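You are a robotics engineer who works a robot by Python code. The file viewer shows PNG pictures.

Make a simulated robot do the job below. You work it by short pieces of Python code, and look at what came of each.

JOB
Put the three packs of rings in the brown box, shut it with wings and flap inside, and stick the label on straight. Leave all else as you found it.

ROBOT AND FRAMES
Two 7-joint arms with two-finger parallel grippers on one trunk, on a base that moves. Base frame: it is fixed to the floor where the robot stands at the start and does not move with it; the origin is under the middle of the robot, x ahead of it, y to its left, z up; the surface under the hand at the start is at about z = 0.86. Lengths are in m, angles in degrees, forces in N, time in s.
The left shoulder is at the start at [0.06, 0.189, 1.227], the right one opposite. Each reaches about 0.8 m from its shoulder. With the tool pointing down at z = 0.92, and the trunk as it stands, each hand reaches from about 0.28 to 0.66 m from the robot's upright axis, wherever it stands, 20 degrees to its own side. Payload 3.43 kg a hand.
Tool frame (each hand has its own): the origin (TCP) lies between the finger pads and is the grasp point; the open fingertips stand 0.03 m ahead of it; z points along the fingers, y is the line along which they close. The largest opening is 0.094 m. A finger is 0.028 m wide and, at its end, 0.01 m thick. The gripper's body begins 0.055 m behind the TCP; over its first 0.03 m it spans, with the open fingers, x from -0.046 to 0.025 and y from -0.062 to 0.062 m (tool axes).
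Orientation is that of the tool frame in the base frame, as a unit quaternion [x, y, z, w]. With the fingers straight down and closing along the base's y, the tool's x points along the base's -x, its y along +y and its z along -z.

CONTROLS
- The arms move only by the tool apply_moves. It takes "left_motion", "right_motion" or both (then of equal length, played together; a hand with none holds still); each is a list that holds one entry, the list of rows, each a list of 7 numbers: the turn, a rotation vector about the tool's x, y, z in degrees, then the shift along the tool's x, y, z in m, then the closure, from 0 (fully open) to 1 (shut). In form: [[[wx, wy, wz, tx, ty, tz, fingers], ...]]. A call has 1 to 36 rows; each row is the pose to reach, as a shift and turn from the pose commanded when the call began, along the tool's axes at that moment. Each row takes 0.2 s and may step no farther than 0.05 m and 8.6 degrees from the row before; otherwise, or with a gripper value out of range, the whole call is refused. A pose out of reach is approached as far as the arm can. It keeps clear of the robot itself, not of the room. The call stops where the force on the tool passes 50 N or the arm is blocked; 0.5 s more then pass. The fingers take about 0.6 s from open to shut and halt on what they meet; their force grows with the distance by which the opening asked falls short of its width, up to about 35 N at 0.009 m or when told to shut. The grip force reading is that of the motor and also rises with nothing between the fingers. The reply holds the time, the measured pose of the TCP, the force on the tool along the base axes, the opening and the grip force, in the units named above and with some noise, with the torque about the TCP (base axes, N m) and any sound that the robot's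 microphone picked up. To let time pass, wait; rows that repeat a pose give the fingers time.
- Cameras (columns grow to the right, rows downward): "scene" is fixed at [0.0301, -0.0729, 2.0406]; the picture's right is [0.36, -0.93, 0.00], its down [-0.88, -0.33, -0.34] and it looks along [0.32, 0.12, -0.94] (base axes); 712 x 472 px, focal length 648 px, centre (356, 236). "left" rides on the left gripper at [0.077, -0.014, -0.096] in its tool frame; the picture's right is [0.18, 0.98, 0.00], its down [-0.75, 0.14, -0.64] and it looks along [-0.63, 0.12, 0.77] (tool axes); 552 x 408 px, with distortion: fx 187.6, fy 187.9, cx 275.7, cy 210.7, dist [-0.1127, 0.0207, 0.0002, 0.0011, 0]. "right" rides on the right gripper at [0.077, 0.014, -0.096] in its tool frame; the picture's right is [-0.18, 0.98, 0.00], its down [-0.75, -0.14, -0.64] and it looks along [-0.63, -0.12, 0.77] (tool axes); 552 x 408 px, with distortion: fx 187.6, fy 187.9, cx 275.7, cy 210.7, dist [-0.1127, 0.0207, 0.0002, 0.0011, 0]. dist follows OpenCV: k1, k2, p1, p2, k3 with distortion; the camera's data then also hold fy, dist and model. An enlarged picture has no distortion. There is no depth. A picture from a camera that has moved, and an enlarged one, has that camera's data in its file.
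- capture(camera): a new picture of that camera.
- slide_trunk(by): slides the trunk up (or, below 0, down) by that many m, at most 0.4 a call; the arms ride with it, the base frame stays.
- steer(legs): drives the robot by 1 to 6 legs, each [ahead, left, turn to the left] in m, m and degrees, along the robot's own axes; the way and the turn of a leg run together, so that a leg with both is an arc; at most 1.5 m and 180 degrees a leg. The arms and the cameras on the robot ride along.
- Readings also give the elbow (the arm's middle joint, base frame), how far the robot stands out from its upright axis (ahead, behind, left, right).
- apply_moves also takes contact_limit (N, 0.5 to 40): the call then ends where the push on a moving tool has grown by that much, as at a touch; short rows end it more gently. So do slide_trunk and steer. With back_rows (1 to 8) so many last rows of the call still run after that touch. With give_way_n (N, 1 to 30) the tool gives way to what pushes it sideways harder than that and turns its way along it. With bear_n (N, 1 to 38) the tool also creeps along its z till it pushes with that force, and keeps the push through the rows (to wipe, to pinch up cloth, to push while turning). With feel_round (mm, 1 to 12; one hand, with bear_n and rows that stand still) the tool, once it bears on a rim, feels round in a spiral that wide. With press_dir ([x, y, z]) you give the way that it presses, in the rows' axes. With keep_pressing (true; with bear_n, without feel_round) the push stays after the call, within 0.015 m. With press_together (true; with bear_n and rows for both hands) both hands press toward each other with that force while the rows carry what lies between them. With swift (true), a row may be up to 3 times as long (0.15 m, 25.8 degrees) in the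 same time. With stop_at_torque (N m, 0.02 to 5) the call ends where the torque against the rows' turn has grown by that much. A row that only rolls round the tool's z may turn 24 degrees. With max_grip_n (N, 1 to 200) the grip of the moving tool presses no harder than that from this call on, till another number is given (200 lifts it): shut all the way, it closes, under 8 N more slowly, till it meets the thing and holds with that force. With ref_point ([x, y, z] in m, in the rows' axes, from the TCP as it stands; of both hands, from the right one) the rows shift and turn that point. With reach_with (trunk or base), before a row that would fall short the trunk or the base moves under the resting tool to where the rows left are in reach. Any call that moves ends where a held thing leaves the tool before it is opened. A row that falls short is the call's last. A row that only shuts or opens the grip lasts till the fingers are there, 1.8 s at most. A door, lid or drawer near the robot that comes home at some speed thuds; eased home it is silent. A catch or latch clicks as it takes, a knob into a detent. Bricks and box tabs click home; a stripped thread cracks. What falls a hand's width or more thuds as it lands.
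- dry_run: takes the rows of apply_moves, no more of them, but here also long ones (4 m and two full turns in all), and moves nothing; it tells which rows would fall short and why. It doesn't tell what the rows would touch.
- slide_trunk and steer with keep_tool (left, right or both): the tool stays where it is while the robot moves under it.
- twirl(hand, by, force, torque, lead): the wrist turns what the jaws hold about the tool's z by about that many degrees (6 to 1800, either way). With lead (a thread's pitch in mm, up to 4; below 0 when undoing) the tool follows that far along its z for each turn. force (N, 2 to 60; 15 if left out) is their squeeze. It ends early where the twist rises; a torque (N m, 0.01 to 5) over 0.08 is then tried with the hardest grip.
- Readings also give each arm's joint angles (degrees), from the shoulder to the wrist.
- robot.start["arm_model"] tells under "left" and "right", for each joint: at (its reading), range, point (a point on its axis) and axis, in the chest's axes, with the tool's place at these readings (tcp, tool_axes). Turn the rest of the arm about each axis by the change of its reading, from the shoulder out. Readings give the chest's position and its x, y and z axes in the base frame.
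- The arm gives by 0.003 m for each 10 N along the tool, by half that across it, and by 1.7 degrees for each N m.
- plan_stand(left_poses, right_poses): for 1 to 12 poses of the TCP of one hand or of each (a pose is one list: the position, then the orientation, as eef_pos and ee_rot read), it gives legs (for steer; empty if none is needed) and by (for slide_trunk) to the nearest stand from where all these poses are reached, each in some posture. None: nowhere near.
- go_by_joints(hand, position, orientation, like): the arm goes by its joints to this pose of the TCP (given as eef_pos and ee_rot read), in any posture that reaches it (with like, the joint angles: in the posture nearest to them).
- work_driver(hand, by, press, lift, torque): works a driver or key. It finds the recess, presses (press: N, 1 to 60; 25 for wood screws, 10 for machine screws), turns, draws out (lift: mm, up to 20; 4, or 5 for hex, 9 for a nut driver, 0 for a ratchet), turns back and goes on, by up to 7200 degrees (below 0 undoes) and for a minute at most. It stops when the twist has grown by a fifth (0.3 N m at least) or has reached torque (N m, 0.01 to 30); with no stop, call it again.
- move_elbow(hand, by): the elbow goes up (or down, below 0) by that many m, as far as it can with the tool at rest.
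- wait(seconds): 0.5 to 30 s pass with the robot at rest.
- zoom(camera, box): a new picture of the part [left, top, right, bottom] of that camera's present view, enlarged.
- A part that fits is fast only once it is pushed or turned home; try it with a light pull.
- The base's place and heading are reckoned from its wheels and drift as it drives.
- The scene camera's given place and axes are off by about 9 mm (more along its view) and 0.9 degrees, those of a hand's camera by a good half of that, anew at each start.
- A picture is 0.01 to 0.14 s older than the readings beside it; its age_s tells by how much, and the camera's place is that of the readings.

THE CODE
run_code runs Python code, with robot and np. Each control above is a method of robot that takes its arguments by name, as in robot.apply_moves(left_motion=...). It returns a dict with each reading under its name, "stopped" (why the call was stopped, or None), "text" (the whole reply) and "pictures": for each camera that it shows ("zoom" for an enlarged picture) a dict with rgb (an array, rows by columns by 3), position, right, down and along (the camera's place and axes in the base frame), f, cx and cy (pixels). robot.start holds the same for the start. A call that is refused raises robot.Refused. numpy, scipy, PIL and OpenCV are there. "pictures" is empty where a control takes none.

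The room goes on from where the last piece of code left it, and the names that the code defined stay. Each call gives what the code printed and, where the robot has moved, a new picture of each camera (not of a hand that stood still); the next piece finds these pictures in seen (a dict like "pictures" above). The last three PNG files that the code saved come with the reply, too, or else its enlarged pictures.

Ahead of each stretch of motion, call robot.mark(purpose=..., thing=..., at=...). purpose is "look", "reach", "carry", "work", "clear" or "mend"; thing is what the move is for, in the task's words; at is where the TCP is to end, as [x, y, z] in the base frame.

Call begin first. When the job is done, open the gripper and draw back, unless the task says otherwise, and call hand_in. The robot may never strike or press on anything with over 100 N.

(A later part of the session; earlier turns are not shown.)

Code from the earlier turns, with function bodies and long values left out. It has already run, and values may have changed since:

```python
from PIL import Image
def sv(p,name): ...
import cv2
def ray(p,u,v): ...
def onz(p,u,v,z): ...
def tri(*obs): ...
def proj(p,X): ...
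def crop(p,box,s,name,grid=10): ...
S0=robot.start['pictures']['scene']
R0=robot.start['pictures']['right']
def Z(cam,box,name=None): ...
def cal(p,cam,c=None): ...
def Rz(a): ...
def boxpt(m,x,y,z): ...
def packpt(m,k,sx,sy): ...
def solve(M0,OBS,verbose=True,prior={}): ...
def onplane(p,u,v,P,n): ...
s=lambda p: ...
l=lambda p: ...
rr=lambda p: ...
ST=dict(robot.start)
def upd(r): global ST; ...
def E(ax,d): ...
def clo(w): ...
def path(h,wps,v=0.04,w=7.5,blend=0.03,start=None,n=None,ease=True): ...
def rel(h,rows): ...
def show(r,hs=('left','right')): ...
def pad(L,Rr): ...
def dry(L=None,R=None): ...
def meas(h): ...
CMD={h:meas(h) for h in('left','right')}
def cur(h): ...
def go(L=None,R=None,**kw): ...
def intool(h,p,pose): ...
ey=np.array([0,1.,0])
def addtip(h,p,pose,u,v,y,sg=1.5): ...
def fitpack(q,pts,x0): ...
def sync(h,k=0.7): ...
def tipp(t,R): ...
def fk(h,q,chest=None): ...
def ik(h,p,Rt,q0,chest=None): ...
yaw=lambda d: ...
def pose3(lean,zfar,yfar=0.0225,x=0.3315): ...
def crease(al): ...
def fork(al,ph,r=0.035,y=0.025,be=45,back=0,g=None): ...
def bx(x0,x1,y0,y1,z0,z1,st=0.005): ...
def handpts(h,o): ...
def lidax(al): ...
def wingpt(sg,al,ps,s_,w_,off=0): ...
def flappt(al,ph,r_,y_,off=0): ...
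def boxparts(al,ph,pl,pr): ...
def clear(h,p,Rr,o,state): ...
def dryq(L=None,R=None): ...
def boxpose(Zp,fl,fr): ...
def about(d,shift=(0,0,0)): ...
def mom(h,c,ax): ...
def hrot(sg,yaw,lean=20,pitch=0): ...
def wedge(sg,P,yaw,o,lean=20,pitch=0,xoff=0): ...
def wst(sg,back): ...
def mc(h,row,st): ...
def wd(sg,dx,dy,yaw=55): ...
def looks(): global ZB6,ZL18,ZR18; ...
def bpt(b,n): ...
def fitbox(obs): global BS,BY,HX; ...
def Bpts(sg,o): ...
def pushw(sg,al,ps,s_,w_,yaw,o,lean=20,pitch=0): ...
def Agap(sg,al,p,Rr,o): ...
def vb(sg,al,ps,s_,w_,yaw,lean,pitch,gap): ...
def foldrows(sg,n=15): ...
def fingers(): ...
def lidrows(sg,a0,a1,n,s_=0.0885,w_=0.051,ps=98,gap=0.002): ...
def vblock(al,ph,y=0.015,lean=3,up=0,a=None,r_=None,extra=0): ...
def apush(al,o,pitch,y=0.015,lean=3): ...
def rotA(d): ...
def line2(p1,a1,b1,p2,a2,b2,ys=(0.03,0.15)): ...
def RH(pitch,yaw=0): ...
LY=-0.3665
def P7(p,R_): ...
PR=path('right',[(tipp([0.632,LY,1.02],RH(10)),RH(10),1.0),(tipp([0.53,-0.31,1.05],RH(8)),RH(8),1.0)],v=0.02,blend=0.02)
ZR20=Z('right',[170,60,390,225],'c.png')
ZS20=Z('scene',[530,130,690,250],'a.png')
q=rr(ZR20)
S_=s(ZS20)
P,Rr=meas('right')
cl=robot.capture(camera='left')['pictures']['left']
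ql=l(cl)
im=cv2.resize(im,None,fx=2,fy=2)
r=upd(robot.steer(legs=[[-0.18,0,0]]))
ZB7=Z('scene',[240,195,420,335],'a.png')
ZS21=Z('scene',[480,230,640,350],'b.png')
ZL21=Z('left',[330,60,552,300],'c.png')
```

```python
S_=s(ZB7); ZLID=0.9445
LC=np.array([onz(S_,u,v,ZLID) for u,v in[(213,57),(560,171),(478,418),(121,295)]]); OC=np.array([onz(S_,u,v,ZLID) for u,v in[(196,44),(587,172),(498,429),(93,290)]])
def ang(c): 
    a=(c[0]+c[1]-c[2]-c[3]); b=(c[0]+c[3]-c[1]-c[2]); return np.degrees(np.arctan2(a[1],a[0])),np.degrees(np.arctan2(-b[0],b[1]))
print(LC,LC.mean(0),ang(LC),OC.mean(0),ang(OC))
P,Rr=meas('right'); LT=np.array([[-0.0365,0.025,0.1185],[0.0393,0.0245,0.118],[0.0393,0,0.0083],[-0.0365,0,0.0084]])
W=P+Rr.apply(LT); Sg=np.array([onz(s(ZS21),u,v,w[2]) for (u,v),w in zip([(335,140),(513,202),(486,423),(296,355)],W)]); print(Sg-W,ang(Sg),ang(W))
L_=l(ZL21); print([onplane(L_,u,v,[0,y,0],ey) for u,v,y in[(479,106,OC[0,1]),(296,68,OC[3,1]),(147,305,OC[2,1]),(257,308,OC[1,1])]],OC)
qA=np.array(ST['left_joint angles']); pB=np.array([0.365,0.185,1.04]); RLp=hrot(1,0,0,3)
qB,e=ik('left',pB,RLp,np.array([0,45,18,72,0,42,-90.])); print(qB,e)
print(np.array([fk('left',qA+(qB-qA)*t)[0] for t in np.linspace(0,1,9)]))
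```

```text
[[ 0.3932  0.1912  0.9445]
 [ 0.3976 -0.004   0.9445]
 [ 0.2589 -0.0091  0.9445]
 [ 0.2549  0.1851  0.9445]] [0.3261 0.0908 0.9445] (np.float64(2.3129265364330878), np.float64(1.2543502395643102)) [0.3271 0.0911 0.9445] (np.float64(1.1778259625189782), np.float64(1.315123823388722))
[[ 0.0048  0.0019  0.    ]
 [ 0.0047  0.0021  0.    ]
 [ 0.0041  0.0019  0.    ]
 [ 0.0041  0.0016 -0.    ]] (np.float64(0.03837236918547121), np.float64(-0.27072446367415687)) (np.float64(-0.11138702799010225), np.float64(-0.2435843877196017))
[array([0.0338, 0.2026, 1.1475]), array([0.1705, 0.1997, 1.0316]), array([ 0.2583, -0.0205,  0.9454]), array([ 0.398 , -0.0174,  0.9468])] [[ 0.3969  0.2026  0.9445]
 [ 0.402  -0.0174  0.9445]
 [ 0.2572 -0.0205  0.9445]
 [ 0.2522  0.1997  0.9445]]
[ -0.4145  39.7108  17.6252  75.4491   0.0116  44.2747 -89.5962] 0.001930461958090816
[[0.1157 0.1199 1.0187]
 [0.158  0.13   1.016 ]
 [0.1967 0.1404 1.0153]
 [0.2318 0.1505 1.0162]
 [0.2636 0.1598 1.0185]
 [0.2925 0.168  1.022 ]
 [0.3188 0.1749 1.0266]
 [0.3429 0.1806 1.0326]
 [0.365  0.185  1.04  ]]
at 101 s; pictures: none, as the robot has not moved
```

```python
robot.mark(purpose='reach',thing='label (to press it on the lid)',at=[0.362,0.07,0.975])
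r=upd(robot.go_by_joints(hand='left',position=pB.tolist(),orientation=RLp.as_quat().tolist(),like=qB.tolist())); show(r,['left']); CMD['left']=meas('left'); sync('right',0.5)
OFF=np.array([0.0044,0.002,0]); YAW=1.35
TC=np.array([0.3265,0.091,ZLID])+E('z',1.25).apply([0,-0.020,0])
def labpose(h,near,pitch,g=1.0):
    """near: x of the label's near edge from the target's centre; h: height of fingertips' middle over the lid"""
    Rr=RH(pitch,YAW); N=TC-OFF+E('z',1.25).apply([near,0,0]); p=N-Rr.apply([0.0014,0,0.0083]); p[2]=ZLID+h-Rr.apply([0,0,0.03])[2]; return p,Rr,g
hov=labpose(0.062,0.057-0.1025,12)
PR=path('right',[(hov[0]+[0,-0.10,0.025],RH(11,YAW),1.0),hov],v=0.028,blend=0.03)
t=dryq(R=PR+[labpose(0.014,-0.056,14),labpose(0.014,-0.10,14)]); print(t)
if 'every' in t:
    robot.mark(purpose='carry',thing='label',at=labpose(0.014,-0.056,14)[0].tolist())
    r=go(R=PR); sync('right')
    ZB8=Z('scene',[270,205,420,335],'a.png'); ZR22=Z('right',[190,50,450,245],'b.png'); ZL22=Z('left',[100,100,360,260],'c.png')
```

```text
t 102.6 stopped: None {}
  left [0.3655, 0.1867, 1.0399] F [-0.9, 0.3, 0.3] T [-0.01, 0.02, 0.0] open 0.0 grip 27.1 q [-0.4, 53.1, -11.0, 93.5, -0.1, 41.4, -89.7]
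every row is in reach
t 106.9 stopped: None {}
  right [0.2682, 0.0711, 1.0126] F [0.5, 0.4, 0.9] T [0.03, -0.02, -0.02] open 0.0001 grip 34.8 q [-53.7, 32.3, 59.8, 79.6, 54.1, -73.2, -97.0]
at 107 s; pictures: scene, right, left, a.png, b.png, c.png
```

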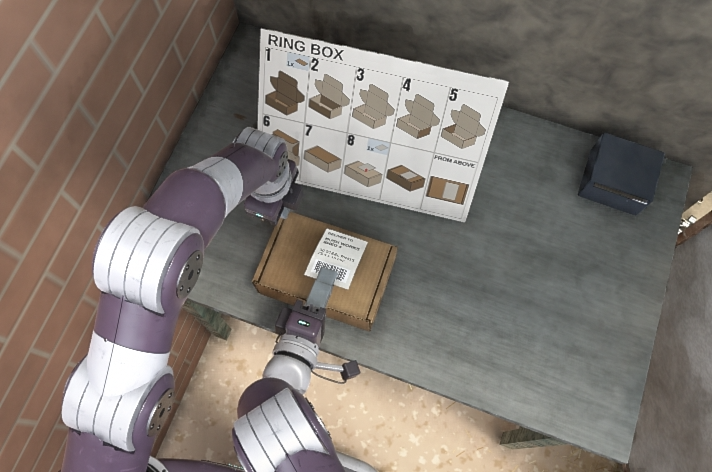

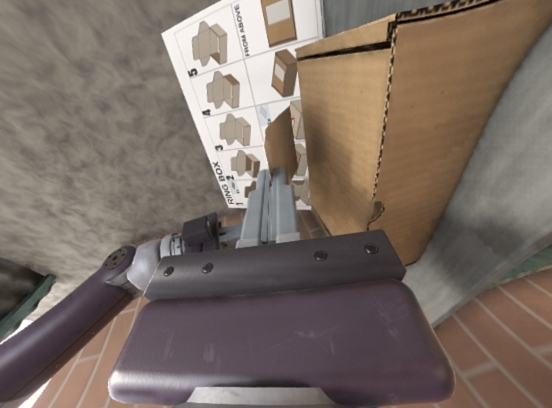

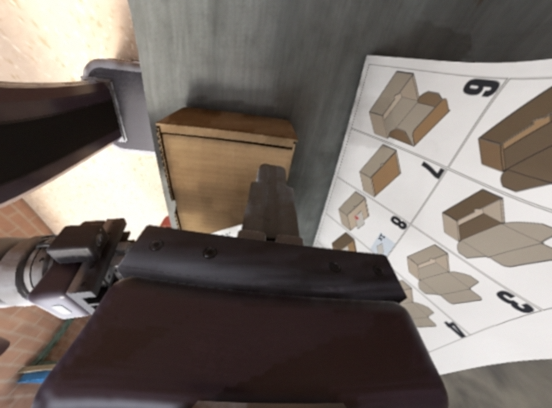

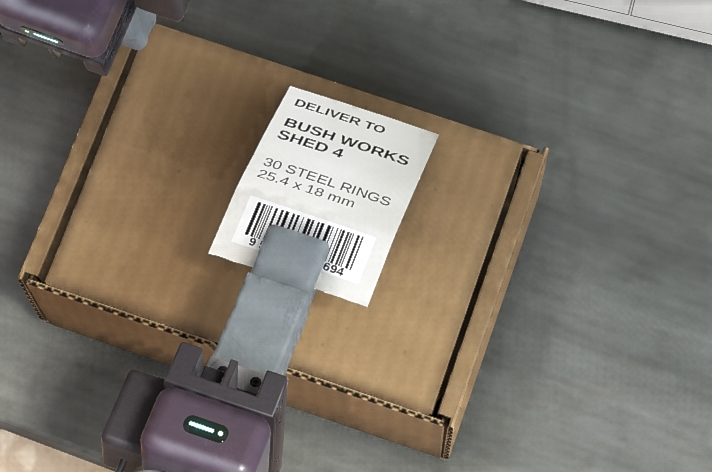

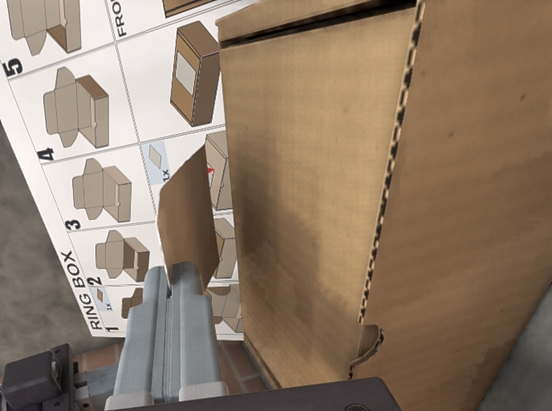

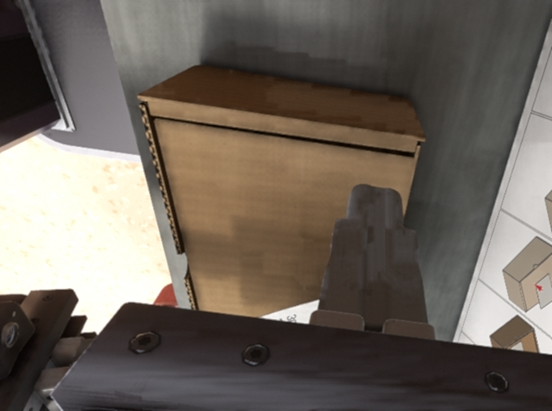

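```python
P,Rr=meas('right'); W=P+Rr.apply(LT); S_=s(ZB8)
Sg=np.array([onz(S_,u,v,w[2]) for (u,v),w in zip([(289,86),(438,134),(367,307),(208,254)],W)]); print(W,Sg-W,ang(Sg),ang(W))
print('in lid axes',E('z',-1.25).apply(Sg-TC))
print('box',[onz(S_,u,v,ZLID) for u,v in[(548,148),(452,424),(19,276)]])
q=rr(ZR22); print('lid back edge',onplane(q,221,50,[0,-0.006,0],ey),'front',onplane(q,414,8,[0,-0.011,0],ey),'far corner',onplane(q,205,143,[0,W[1,1],0],ey), Rr.as_euler('xyz',degrees=True),RH(12,YAW).as_euler('xyz',degrees=True))
```

```text
[[0.3781 0.1098 0.9634]
 [0.3793 0.034  0.9642]
 [0.2772 0.032  1.011 ]
 [0.2756 0.1078 1.0108]] [[ 0.0035  0.0007  0.    ]
 [ 0.0043  0.0004  0.    ]
 [ 0.0031 -0.0006  0.    ]
 [ 0.0026 -0.0006  0.    ]] (np.float64(1.775793918604442), np.float64(1.5100221488112373)) (np.float64(1.1533757281524826), np.float64(1.0440198467568989))
in lid axes [[ 0.0555  0.0383  0.0189]
 [ 0.0559 -0.0377  0.0197]
 [-0.0476 -0.0386  0.0665]
 [-0.0479  0.0372  0.0663]]
box [array([ 0.4021, -0.0163,  0.9445]), array([ 0.2576, -0.0191,  0.9445]), array([0.2524, 0.1994, 0.9445])]
lid back edge [ 0.2966 -0.006   0.9781] front [ 0.151  -0.011   1.0313] far corner [0.3747 0.034  0.9666] [-101.9987   -0.1592  -88.7735] [-102.      0.    -88.65]
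at 107 s; pictures: none, as the robot has not moved
```

```python
YAW=1.0; OFF=np.array([0.0034,0.0,0]); CMD['right']=meas('right')
PR=path('right',[labpose(0.043,0.057-0.1035,12),labpose(0.030,0.057-0.109,13),labpose(0.0145,0.057-0.1128,14)],v=0.007,blend=0.004)
def lpress(dx,dy,h,g=1.0): return TC-OFF+E('z',1.25).apply([dx,dy,h])-RLp.apply([0,0,0.03]),RLp,g
RLp=E('z',1.25)*hrot(1,0,0,1)
PL=path('left',[lpress(0.038,0.012,0.04),lpress(0.038,0,0.018)],n=len(PR),blend=0.012)
t=dryq(PL+[lpress(0.038,0,-0.005),lpress(0.038,-0.025,-0.005)],PR); print(t,len(PR))
if 'every' in t:
    r=go(PL,PR); sync('right',0.5); sync('left')
    ZB8=Z('scene',[270,205,420,335],'a.png'); ZR22=Z('right',[170,50,430,245],'b.png'); ZL22=Z('left',[110,70,370,260],'c.png')
```

```text
every row is in reach 9
t 109.7 stopped: None {}
  left [0.3598, 0.0708, 0.9939] F [0.6, 0.1, -0.6] T [-0.01, -0.03, 0.0] open 0.0 grip 27.2 q [-14.0, 59.8, -8.8, 87.0, -0.4, 40.7, -74.1]
  right [0.2599, 0.0699, 0.9664] F [0.6, 0.4, 0.2] T [-0.02, 0.02, 0.02] open 0.0001 grip 35.4 q [-54.7, 40.1, 60.0, 74.7, 54.7, -72.9, -94.1]
at 110 s; pictures: scene, right, left, a.png, b.png, c.png
```

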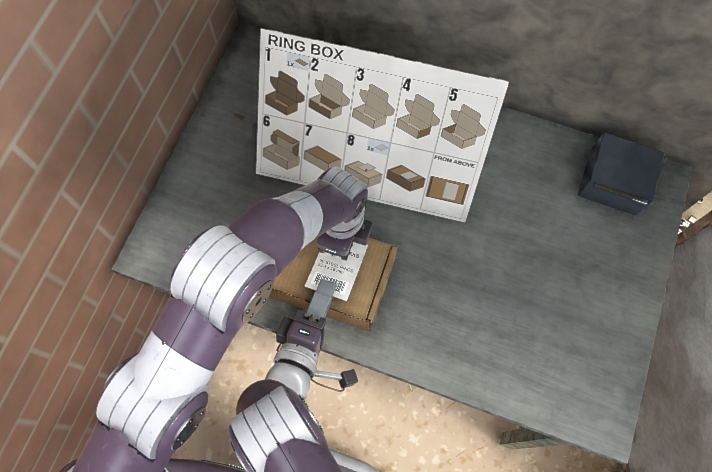

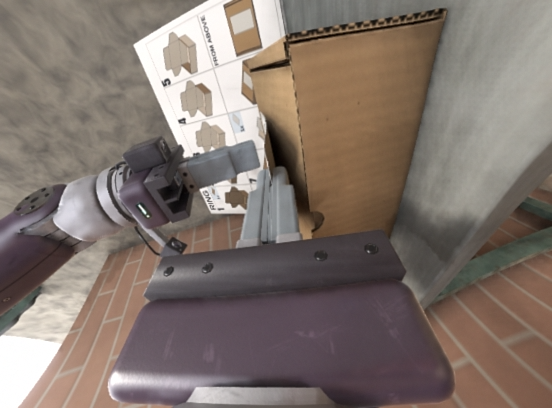

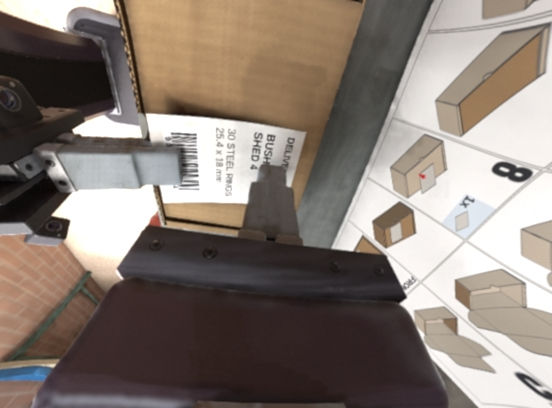

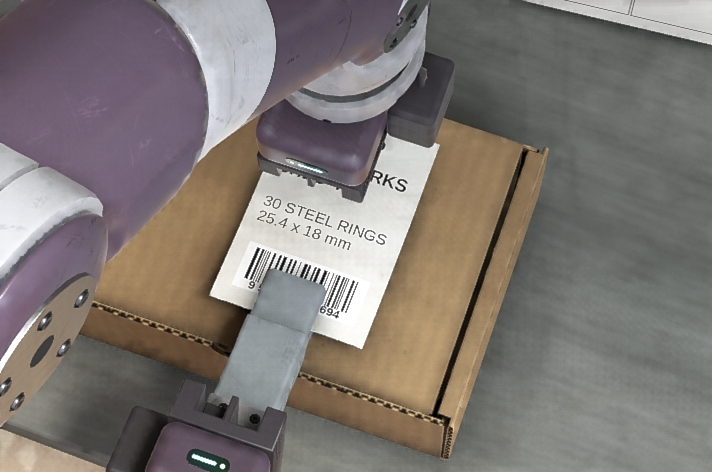

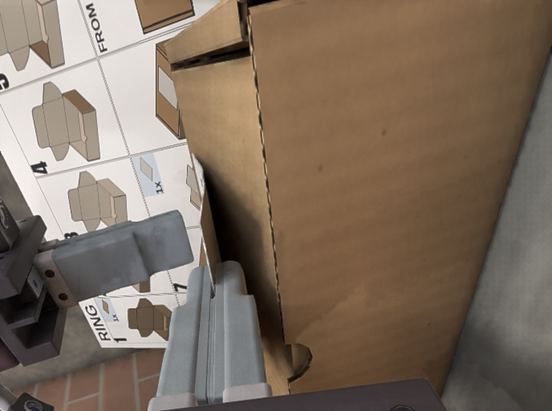

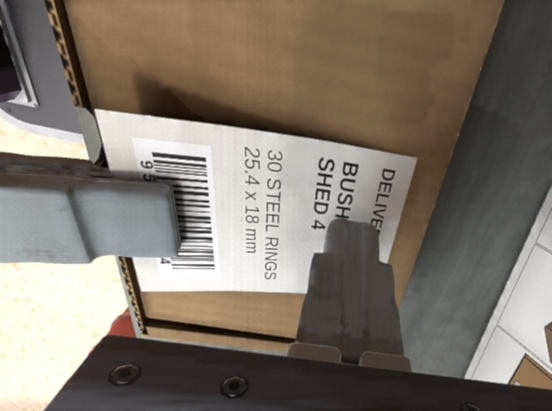

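```python
S_=s(ZB8); X=E('z',-1.25).apply(np.array([onz(S_,440,145,ZLID),onz(S_,362,349,0.9644),onz(S_,210,296,0.9644)])-TC); print(X)
a1=np.degrees(np.arctan2(X[0,1]-X[1,1],X[0,0]-X[1,0])); a2=np.degrees(np.arctan2(-(X[2,0]-X[1,0]),X[2,1]-X[1,1])); print(a1,a2)
if abs(a1)<1:
    robot.mark(purpose='work',thing='label (press its far end on)',at=lpress(0.038,0,0)[0].tolist())
    r=go(path('left',[lpress(0.038,0,-0.008)],v=0.003,ease=False),contact_limit=6)
    ZB8=Z('scene',[270,205,420,335],'a.png'); ZR22=Z('right',[170,50,430,245],'b.png'); ZL22=Z('left',[110,70,370,260],'c.png')
```

```text
[[ 0.0574 -0.0387  0.    ]
 [-0.0558 -0.0386  0.0199]
 [-0.0553  0.037   0.0199]]
-0.019378820314563894 -0.36071543817306356
left ended off the aim by [ 0.0004 -0.0019  0.0091]
t 112.1 stopped: stopped in row 9 (left hand): the force on the tool changed by as much as was asked; the commanded pose now lies on the row's line, as far along as the tool got {}
  left [0.3614, 0.0699, 0.9756] F [-0.8, -0.4, 0.2] T [0.03, -0.03, -0.03] open 0.0 grip 27.2 q [-14.1, 61.7, -7.9, 85.8, -0.4, 39.2, -74.1]
["stopped in row 9 (left hand): the force on the tool changed by as much as was asked; the commanded pose now lies on the row's line, as far along as the tool got"]
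at 112 s; pictures: scene, left, a.png, b.png, c.png
```

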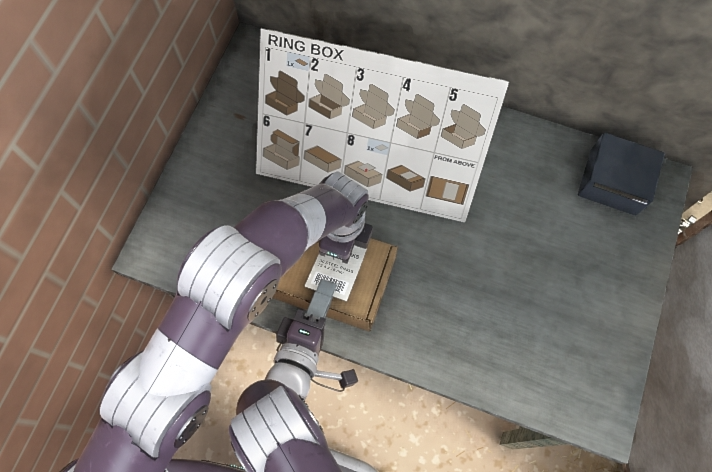

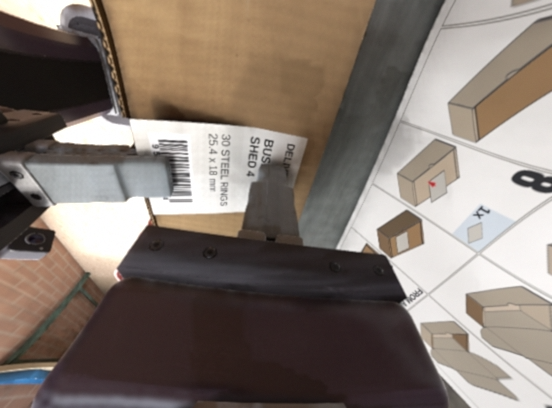

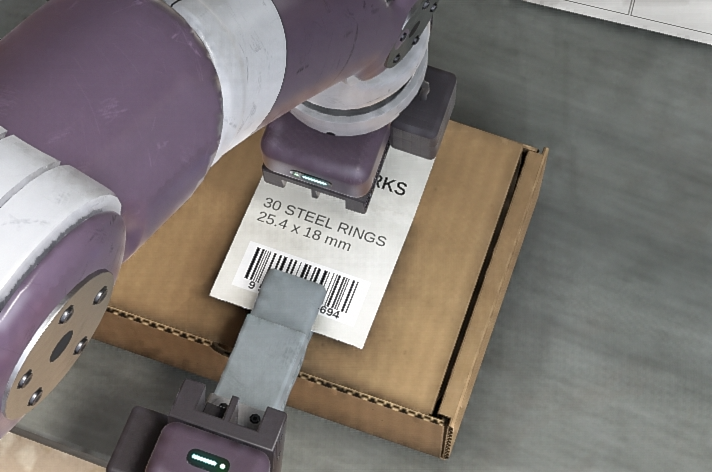

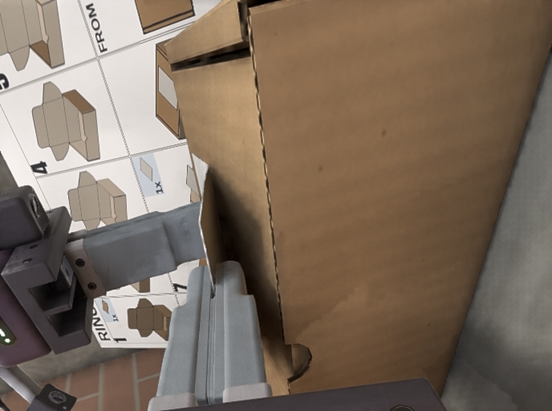

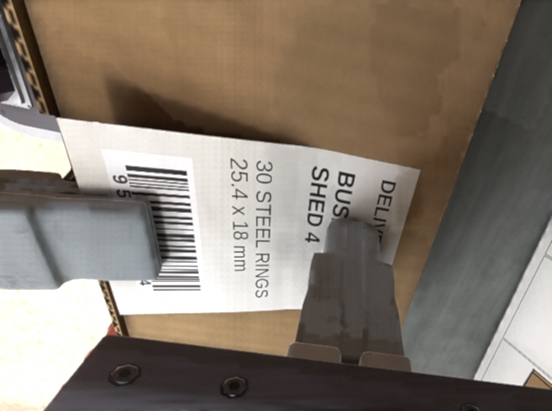

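```python
pl_,rl_=cur('left'); pr_,rr_=cur('right')
robot.mark(purpose='clear',thing='label',at=(pr_+[-0.07,-0.10,0.06]).tolist())
PL=[(pl_+[0,0,-0.0012],rl_,1.0),(pl_+[0,0,-0.0022],rl_,1.0)]
g=clo(.013); p1=pr_+[0.001,0,0.004]
PR=[(pr_+[0,0,0.001],rr_,1.0),(pr_+[0.0005,0,0.0025],rr_,1.0),(p1,rr_,g),(p1+[0,0,0.001],rr_,g)]
PR+=path('right',[(p1+[-0.045,0,0.004],rr_,g)],v=0.01,start=PR[-1])
r=go(PL,PR); sync('right')
ZB8=Z('scene',[270,205,420,335],'a.png'); ZR22=Z('right',[170,50,430,245],'b.png'); ZL22=Z('left',[110,70,370,260],'c.png')
```

```text
t 114.7 stopped: None {}
  left [0.3615, 0.07, 0.9755] F [-1.0, 0.6, 6.3] T [0.04, 0.02, -0.02] open 0.0 grip 27.5 q [-14.1, 62.0, -7.9, 85.4, -0.5, 39.3, -74.1]
  right [0.2149, 0.0698, 0.9741] F [-0.5, 0.0, -0.7] T [-0.01, 0.0, 0.0] open 0.0131 grip 0.1 q [-61.7, 36.4, 62.2, 79.7, 61.0, -75.0, -91.5]
at 115 s; pictures: scene, right, a.png, b.png, c.png
```

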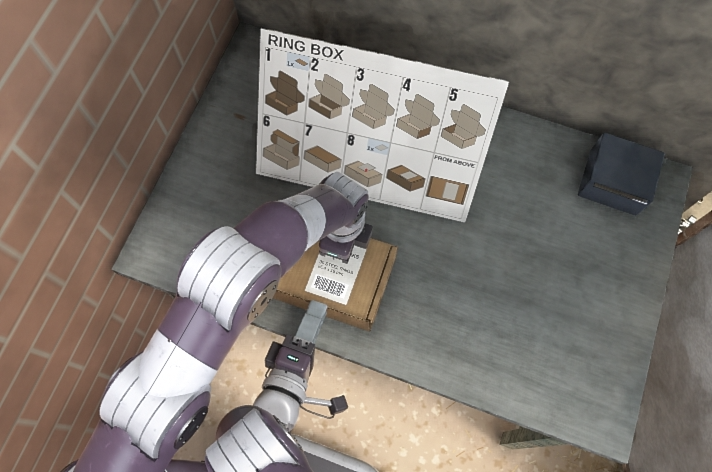

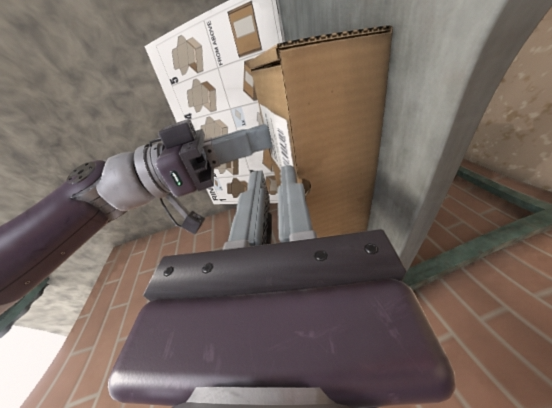

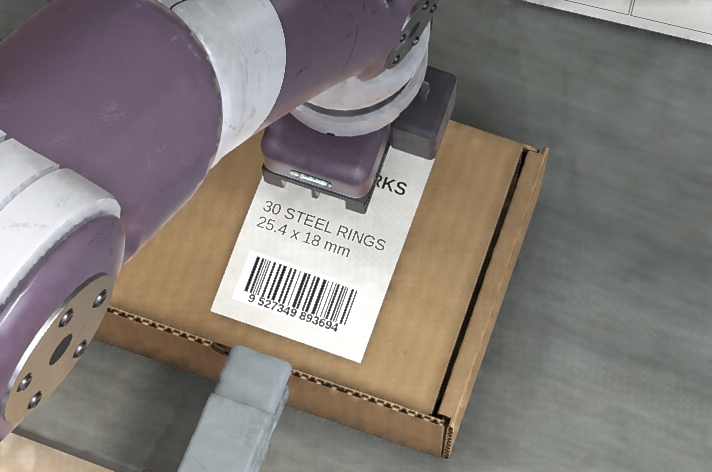

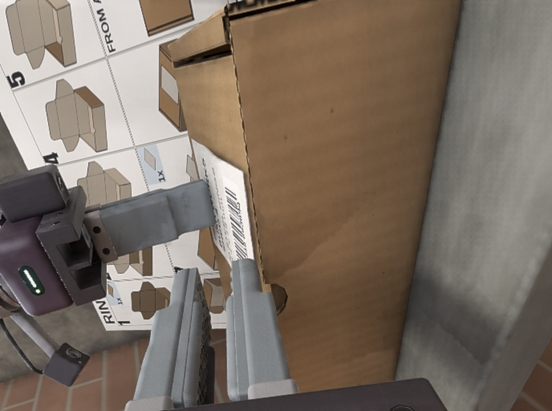

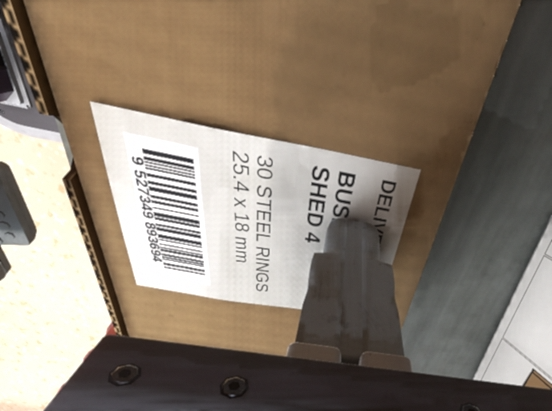

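```python
pr_,rr_=cur('right')
RLp=E('z',1.25)*hrot(1,0,0,0)
PR=path('right',[(pr_+[-0.01,-0.05,0.03],rr_,None),([0.22,-0.22,1.06],RH(20,10),0.0)],blend=0.03)
PL=path('left',[lpress(0.036,0,0.009),lpress(0.002,0,0.009),lpress(0.0,0,0.0015)],v=0.012,blend=0.004)
t=dryq(PL,PR); print(t)
if 'every' in t:
    robot.mark(purpose='work',thing='label (press it on)',at=lpress(0,0,0)[0].tolist())
    r=go(PL,PR); CMD['left']=meas('left')
    r=go([(cur('left')[0],cur('left')[1],1.0)]*5,bear_n=6); CMD['left']=meas('left'); z1=ST['left_eef_pos'][2]
    robot.mark(purpose='work',thing='label (press it on)',at=lpress(-0.039,0,0)[0].tolist())
    r=go(path('left',[lpress(-0.002,0,0.008),lpress(-0.037,0,0.008),lpress(-0.039,0,0.0005)],v=0.012,blend=0.004)); CMD['left']=meas('left')
    r=go([(cur('left')[0],cur('left')[1],1.0)]*5,bear_n=6); CMD['left']=meas('left'); z2=ST['left_eef_pos'][2]
    ZB8=Z('scene',[270,205,420,335],'a.png'); ZL22=Z('left',[170,70,430,260],'c.png')
```

```text
right hand would fall short: row 1, 2, 3, 4, 5, 6, 7, 8, 9, 10 (row 1: the arm would meet the robot's body; short by 0.003 m and 0.0 degrees; another posture of the arm reaches the last pose; with reach_with the robot looks for a place from which the rows are in reach)
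at 115 s; pictures: scene
```

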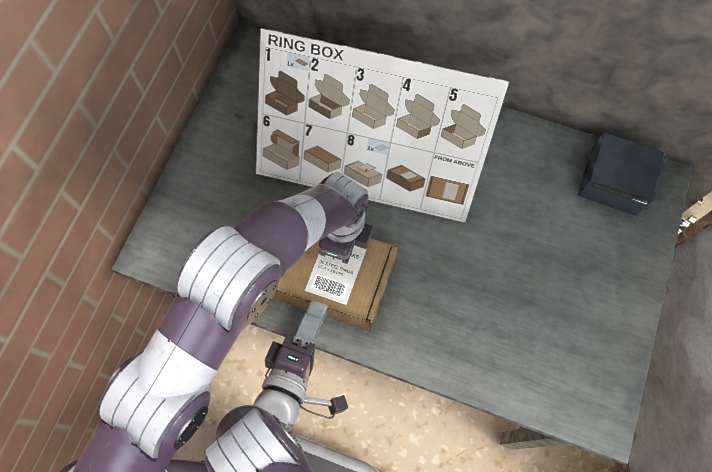

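```python
for w1 in ([0.015,-0.02,0.015],[0.025,-0.02,0.02],[0.03,-0.01,0.015]):
    PR=path('right',[(pr_+w1,RH(17,1),None),([0.27,-0.06,1.01],RH(22,3),None),([0.30,-0.25,1.06],RH(25,5),0.0)],blend=0.012,v=0.03)
    t=dryq(R=PR); print(t)
    if 'every' in t: break
if 'every' in t:
    robot.mark(purpose='clear',thing='label',at=[0.30,-0.25,1.06])
    r=go(R=PR); sync('right')
    robot.mark(purpose='work',thing='label (press it on)',at=lpress(0,0,0)[0].tolist())
    r=go(PL); CMD['left']=meas('left')
    r=go([(cur('left')[0],cur('left')[1],1.0)]*5,bear_n=6); CMD['left']=meas('left'); z1=ST['left_eef_pos'][2]
    robot.mark(purpose='work',thing='label (press it on)',at=lpress(-0.039,0,0)[0].tolist())
    r=go(path('left',[lpress(-0.001,0,0.010),lpress(-0.037,0,0.010),lpress(-0.039,0,0.002)],v=0.012,blend=0.004)); CMD['left']=meas('left')
    r=go([(cur('left')[0],cur('left')[1],1.0)]*5,bear_n=6); CMD['left']=meas('left'); z2=ST['left_eef_pos'][2]
    ZB8=Z('scene',[270,205,420,335],'a.png'); ZL22=Z('left',[170,70,430,260],'c.png')
```

```text
every row is in reach
t 118.0 stopped: None {}
  right [0.3021, -0.2501, 1.0606] F [1.0, -0.1, 0.4] T [0.03, -0.01, 0.01] open 0.094 grip 0.0 q [18.1, 8.1, 58.7, 106.5, -24.5, -59.0, -87.0]
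t 120.2 stopped: None {}
  left [0.3242, 0.0721, 0.9753] F [0.0, 0.0, -0.4] T [-0.01, 0.01, -0.01] open 0.0 grip 27.2 q [-14.8, 56.1, -5.1, 94.8, 0.2, 34.3, -74.2]
t 121.4 stopped: None {}
  left [0.3249, 0.0715, 0.9741] F [-1.7, 0.9, 6.9] T [0.04, -0.01, -0.01] open 0.0 grip 27.6 q [-14.8, 56.4, -5.0, 94.4, 0.1, 34.3, -74.1]
t 123.1 stopped: None {}
  left [0.2839, 0.0698, 0.9731] F [-0.9, 0.2, -0.8] T [0.0, 0.0, -0.02] open 0.0 grip 27.1 q [-16.4, 50.4, -1.7, 103.9, 0.3, 27.5, -72.7]
t 124.3 stopped: None {}
  left [0.2829, 0.0703, 0.9724] F [-1.8, 0.0, 4.4] T [0.01, 0.05, -0.02] open 0.0 grip 26.9 q [-16.3, 50.7, -1.7, 103.6, 0.2, 27.6, -72.8]
at 124 s; pictures: scene, right, left, a.png, c.png
```

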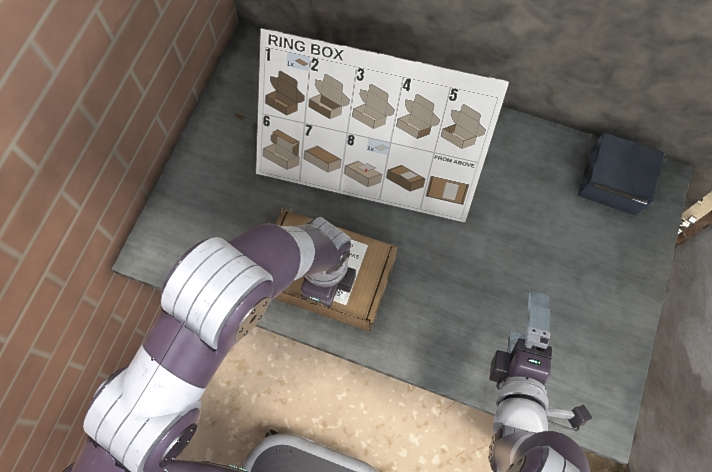

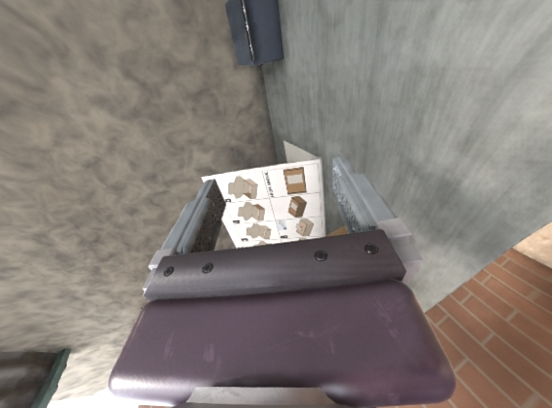

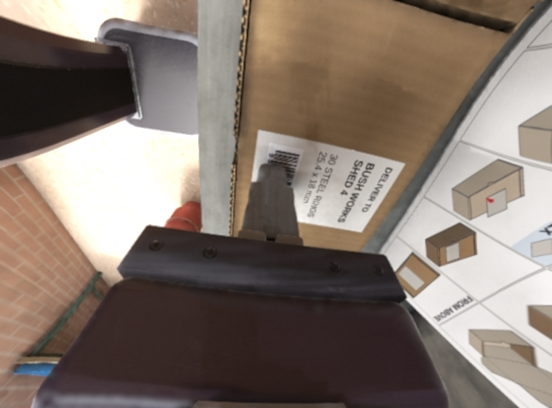

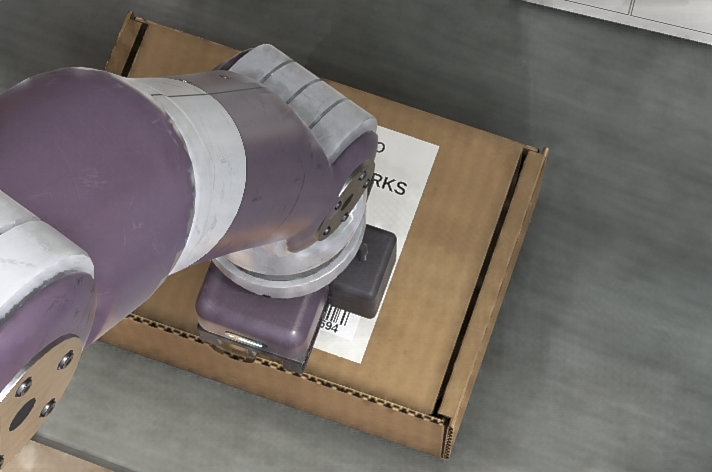

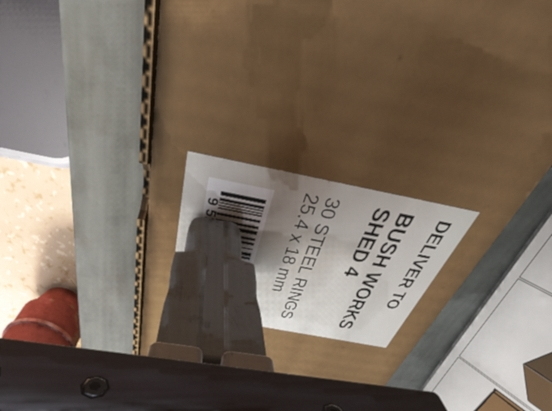

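```python
RLp=E('z',1.25)*hrot(1,0,0,2.2); g=clo(.074)
robot.mark(purpose='work',thing='label (press its corners on)',at=lpress(0,-0.022,0)[0].tolist())
r=go(path('left',[lpress(-0.038,-0.001,0.010,clo(.02)),lpress(-0.001,-0.022,0.012,g),lpress(0,-0.023,0.002,g)],v=0.011,blend=0.004)); CMD['left']=meas('left')
r=go([(cur('left')[0],cur('left')[1],g)]*5,bear_n=10); CMD['left']=meas('left')
robot.mark(purpose='work',thing='label (press its corners on)',at=lpress(0,0.022,0)[0].tolist())
r=go(path('left',[lpress(0,-0.022,0.012,g),lpress(0,0.02,0.012,g),lpress(0,0.0215,0.0045,g)],v=0.012,blend=0.004)); CMD['left']=meas('left')
r=go([(cur('left')[0],cur('left')[1],g)]*5,bear_n=10); CMD['left']=meas('left')
robot.mark(purpose='clear',thing='label and box',at=[0.24,0.29,1.08])
PL=path('left',[lpress(0,0.023,0.04,g),([0.24,0.29,1.08],hrot(1,0,10,0),0.0)],v=0.03,blend=0.015)
t=dryq(PL); print(t)
if 'every' in t:
    r=go(PL); ZB9=Z('scene',[240,195,420,335],'a.png'); ZL23=Z('left',[240,100,440,250],'c.png')
```

```text
t 126.4 stopped: None {}
  left [0.323, 0.0489, 0.9751] F [0.1, 0.2, -0.2] T [0.02, -0.01, 0.01] open 0.0742 grip 0.0 q [-18.1, 55.2, -3.7, 94.5, -1.9, 31.7, -69.1]
t 127.5 stopped: None {}
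  left [0.3246, 0.0475, 0.9731] F [-0.4, 1.6, 9.7] T [-0.01, 0.35, -0.01] open 0.0736 grip 0.0 q [-18.0, 55.7, -3.7, 93.8, -1.5, 32.3, -69.6]
t 129.2 stopped: None {}
  left [0.3206, 0.0929, 0.9746] F [0.1, 0.1, -0.6] T [0.02, -0.02, -0.01] open 0.0737 grip 0.1 q [-12.5, 52.5, -1.9, 98.2, -1.0, 28.6, -75.5]
t 130.4 stopped: None {}
  left [0.3207, 0.0926, 0.9739] F [-1.1, -0.3, 8.5] T [0.01, 0.38, 0.04] open 0.074 grip 0.8 q [-12.4, 53.2, -2.0, 97.3, -0.6, 29.5, -75.9]
every row is in reach
t 133.1 stopped: None {}
  left [0.239, 0.2917, 1.075] F [0.4, 0.6, 1.4] T [0.02, 0.0, -0.02] open 0.094 grip 0.1 q [21.4, 31.2, -0.3, 113.6, 15.5, 39.1, -123.3]
at 133 s; pictures: scene, left, a.png, c.png
```

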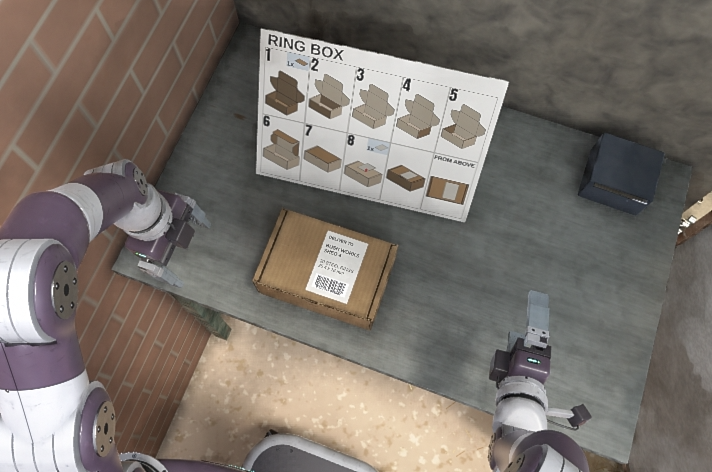

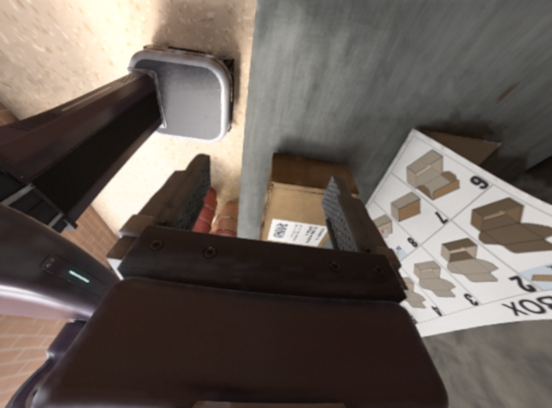

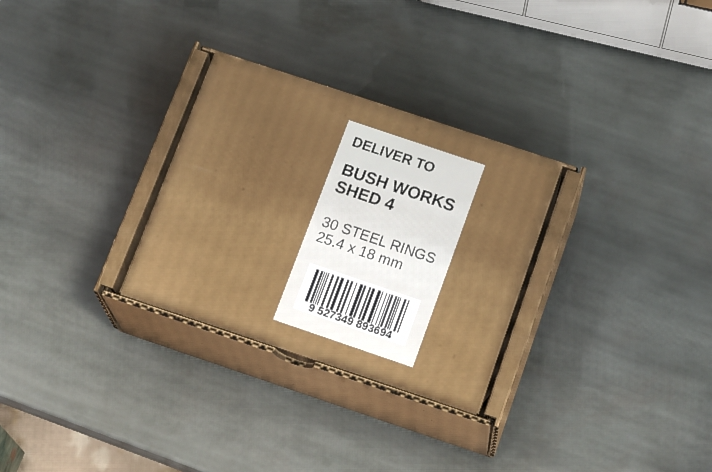

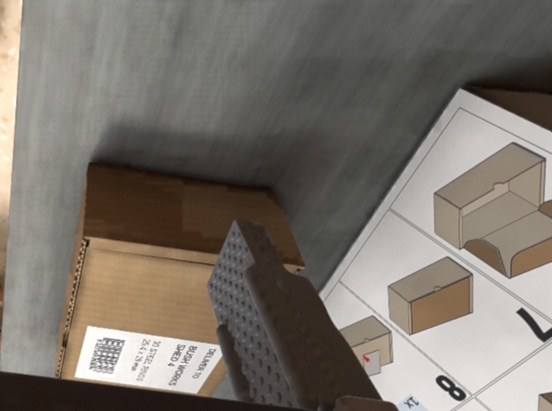

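```python
r=upd(robot.wait(seconds=5))
ZB10=Z('scene',[240,195,420,335],'a.png'); ZB11=Z('scene',[285,222,405,312],'b.png')
d=np.abs(cv2.GaussianBlur(ZB10['rgb'].astype(float),(5,5),0)-cv2.GaussianBlur(ZB9['rgb'].astype(float),(5,5),0)).mean(2); print('change',d.mean(),d.max())
S_=s(ZB10)
OC=np.array([onz(S_,u,v,ZLID) for u,v in[(196,42),(587,168),(499,425),(94,288)]]); LB=np.array([onz(S_,u,v,z) for u,v,z in[(349,121,.946),(485,165,.946),(413,367,.942),(274,319,.942)]])
print('box',OC.mean(0),ang(OC),'label',LB.mean(0)-OC.mean(0),ang(LB),np.linalg.norm(LB-np.roll(LB,1,0),axis=1))
S1=robot.capture(camera='scene')['pictures']['scene']
Image.fromarray(((S1['rgb'].astype(float)+S0['rgb'])/2).astype(np.uint8)).save('c.png')
```

```text
change 0.36182537186617236 6.083333333333333
box [0.3287 0.0914 0.9445] (np.float64(1.376886221688193), np.float64(1.572839018788396)) label [-0.0001 -0.021  -0.0005] (np.float64(1.3246365463991965), np.float64(1.3568691343653132)) [0.1132 0.0758 0.1139 0.0758]
at 138 s; pictures: scene, a.png, b.png, c.png
```

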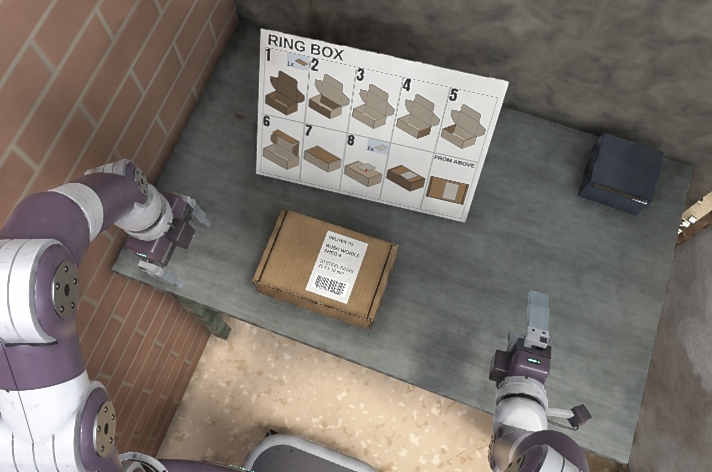

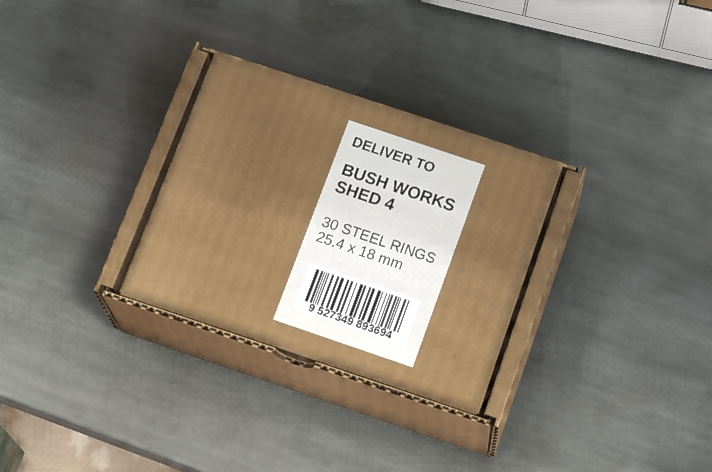

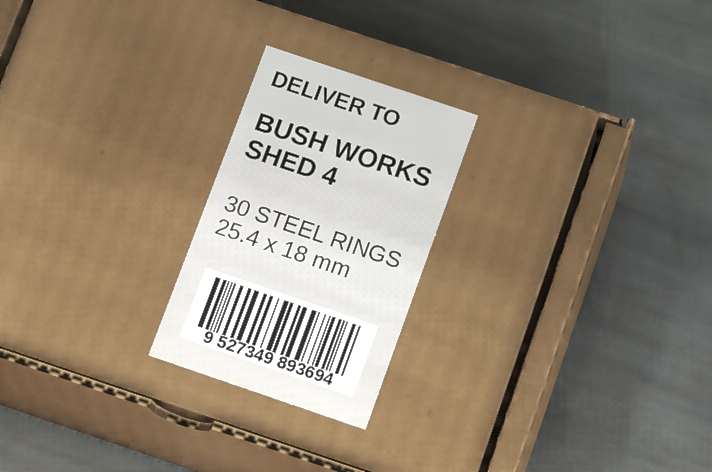

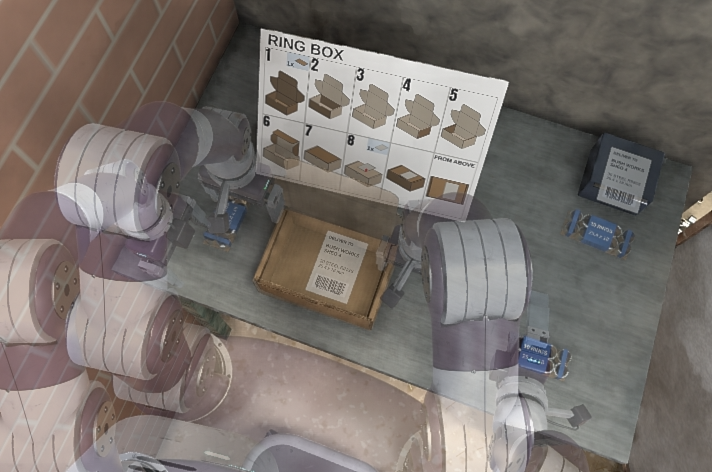

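Request:
hand_in()

```text
Handed in.
```

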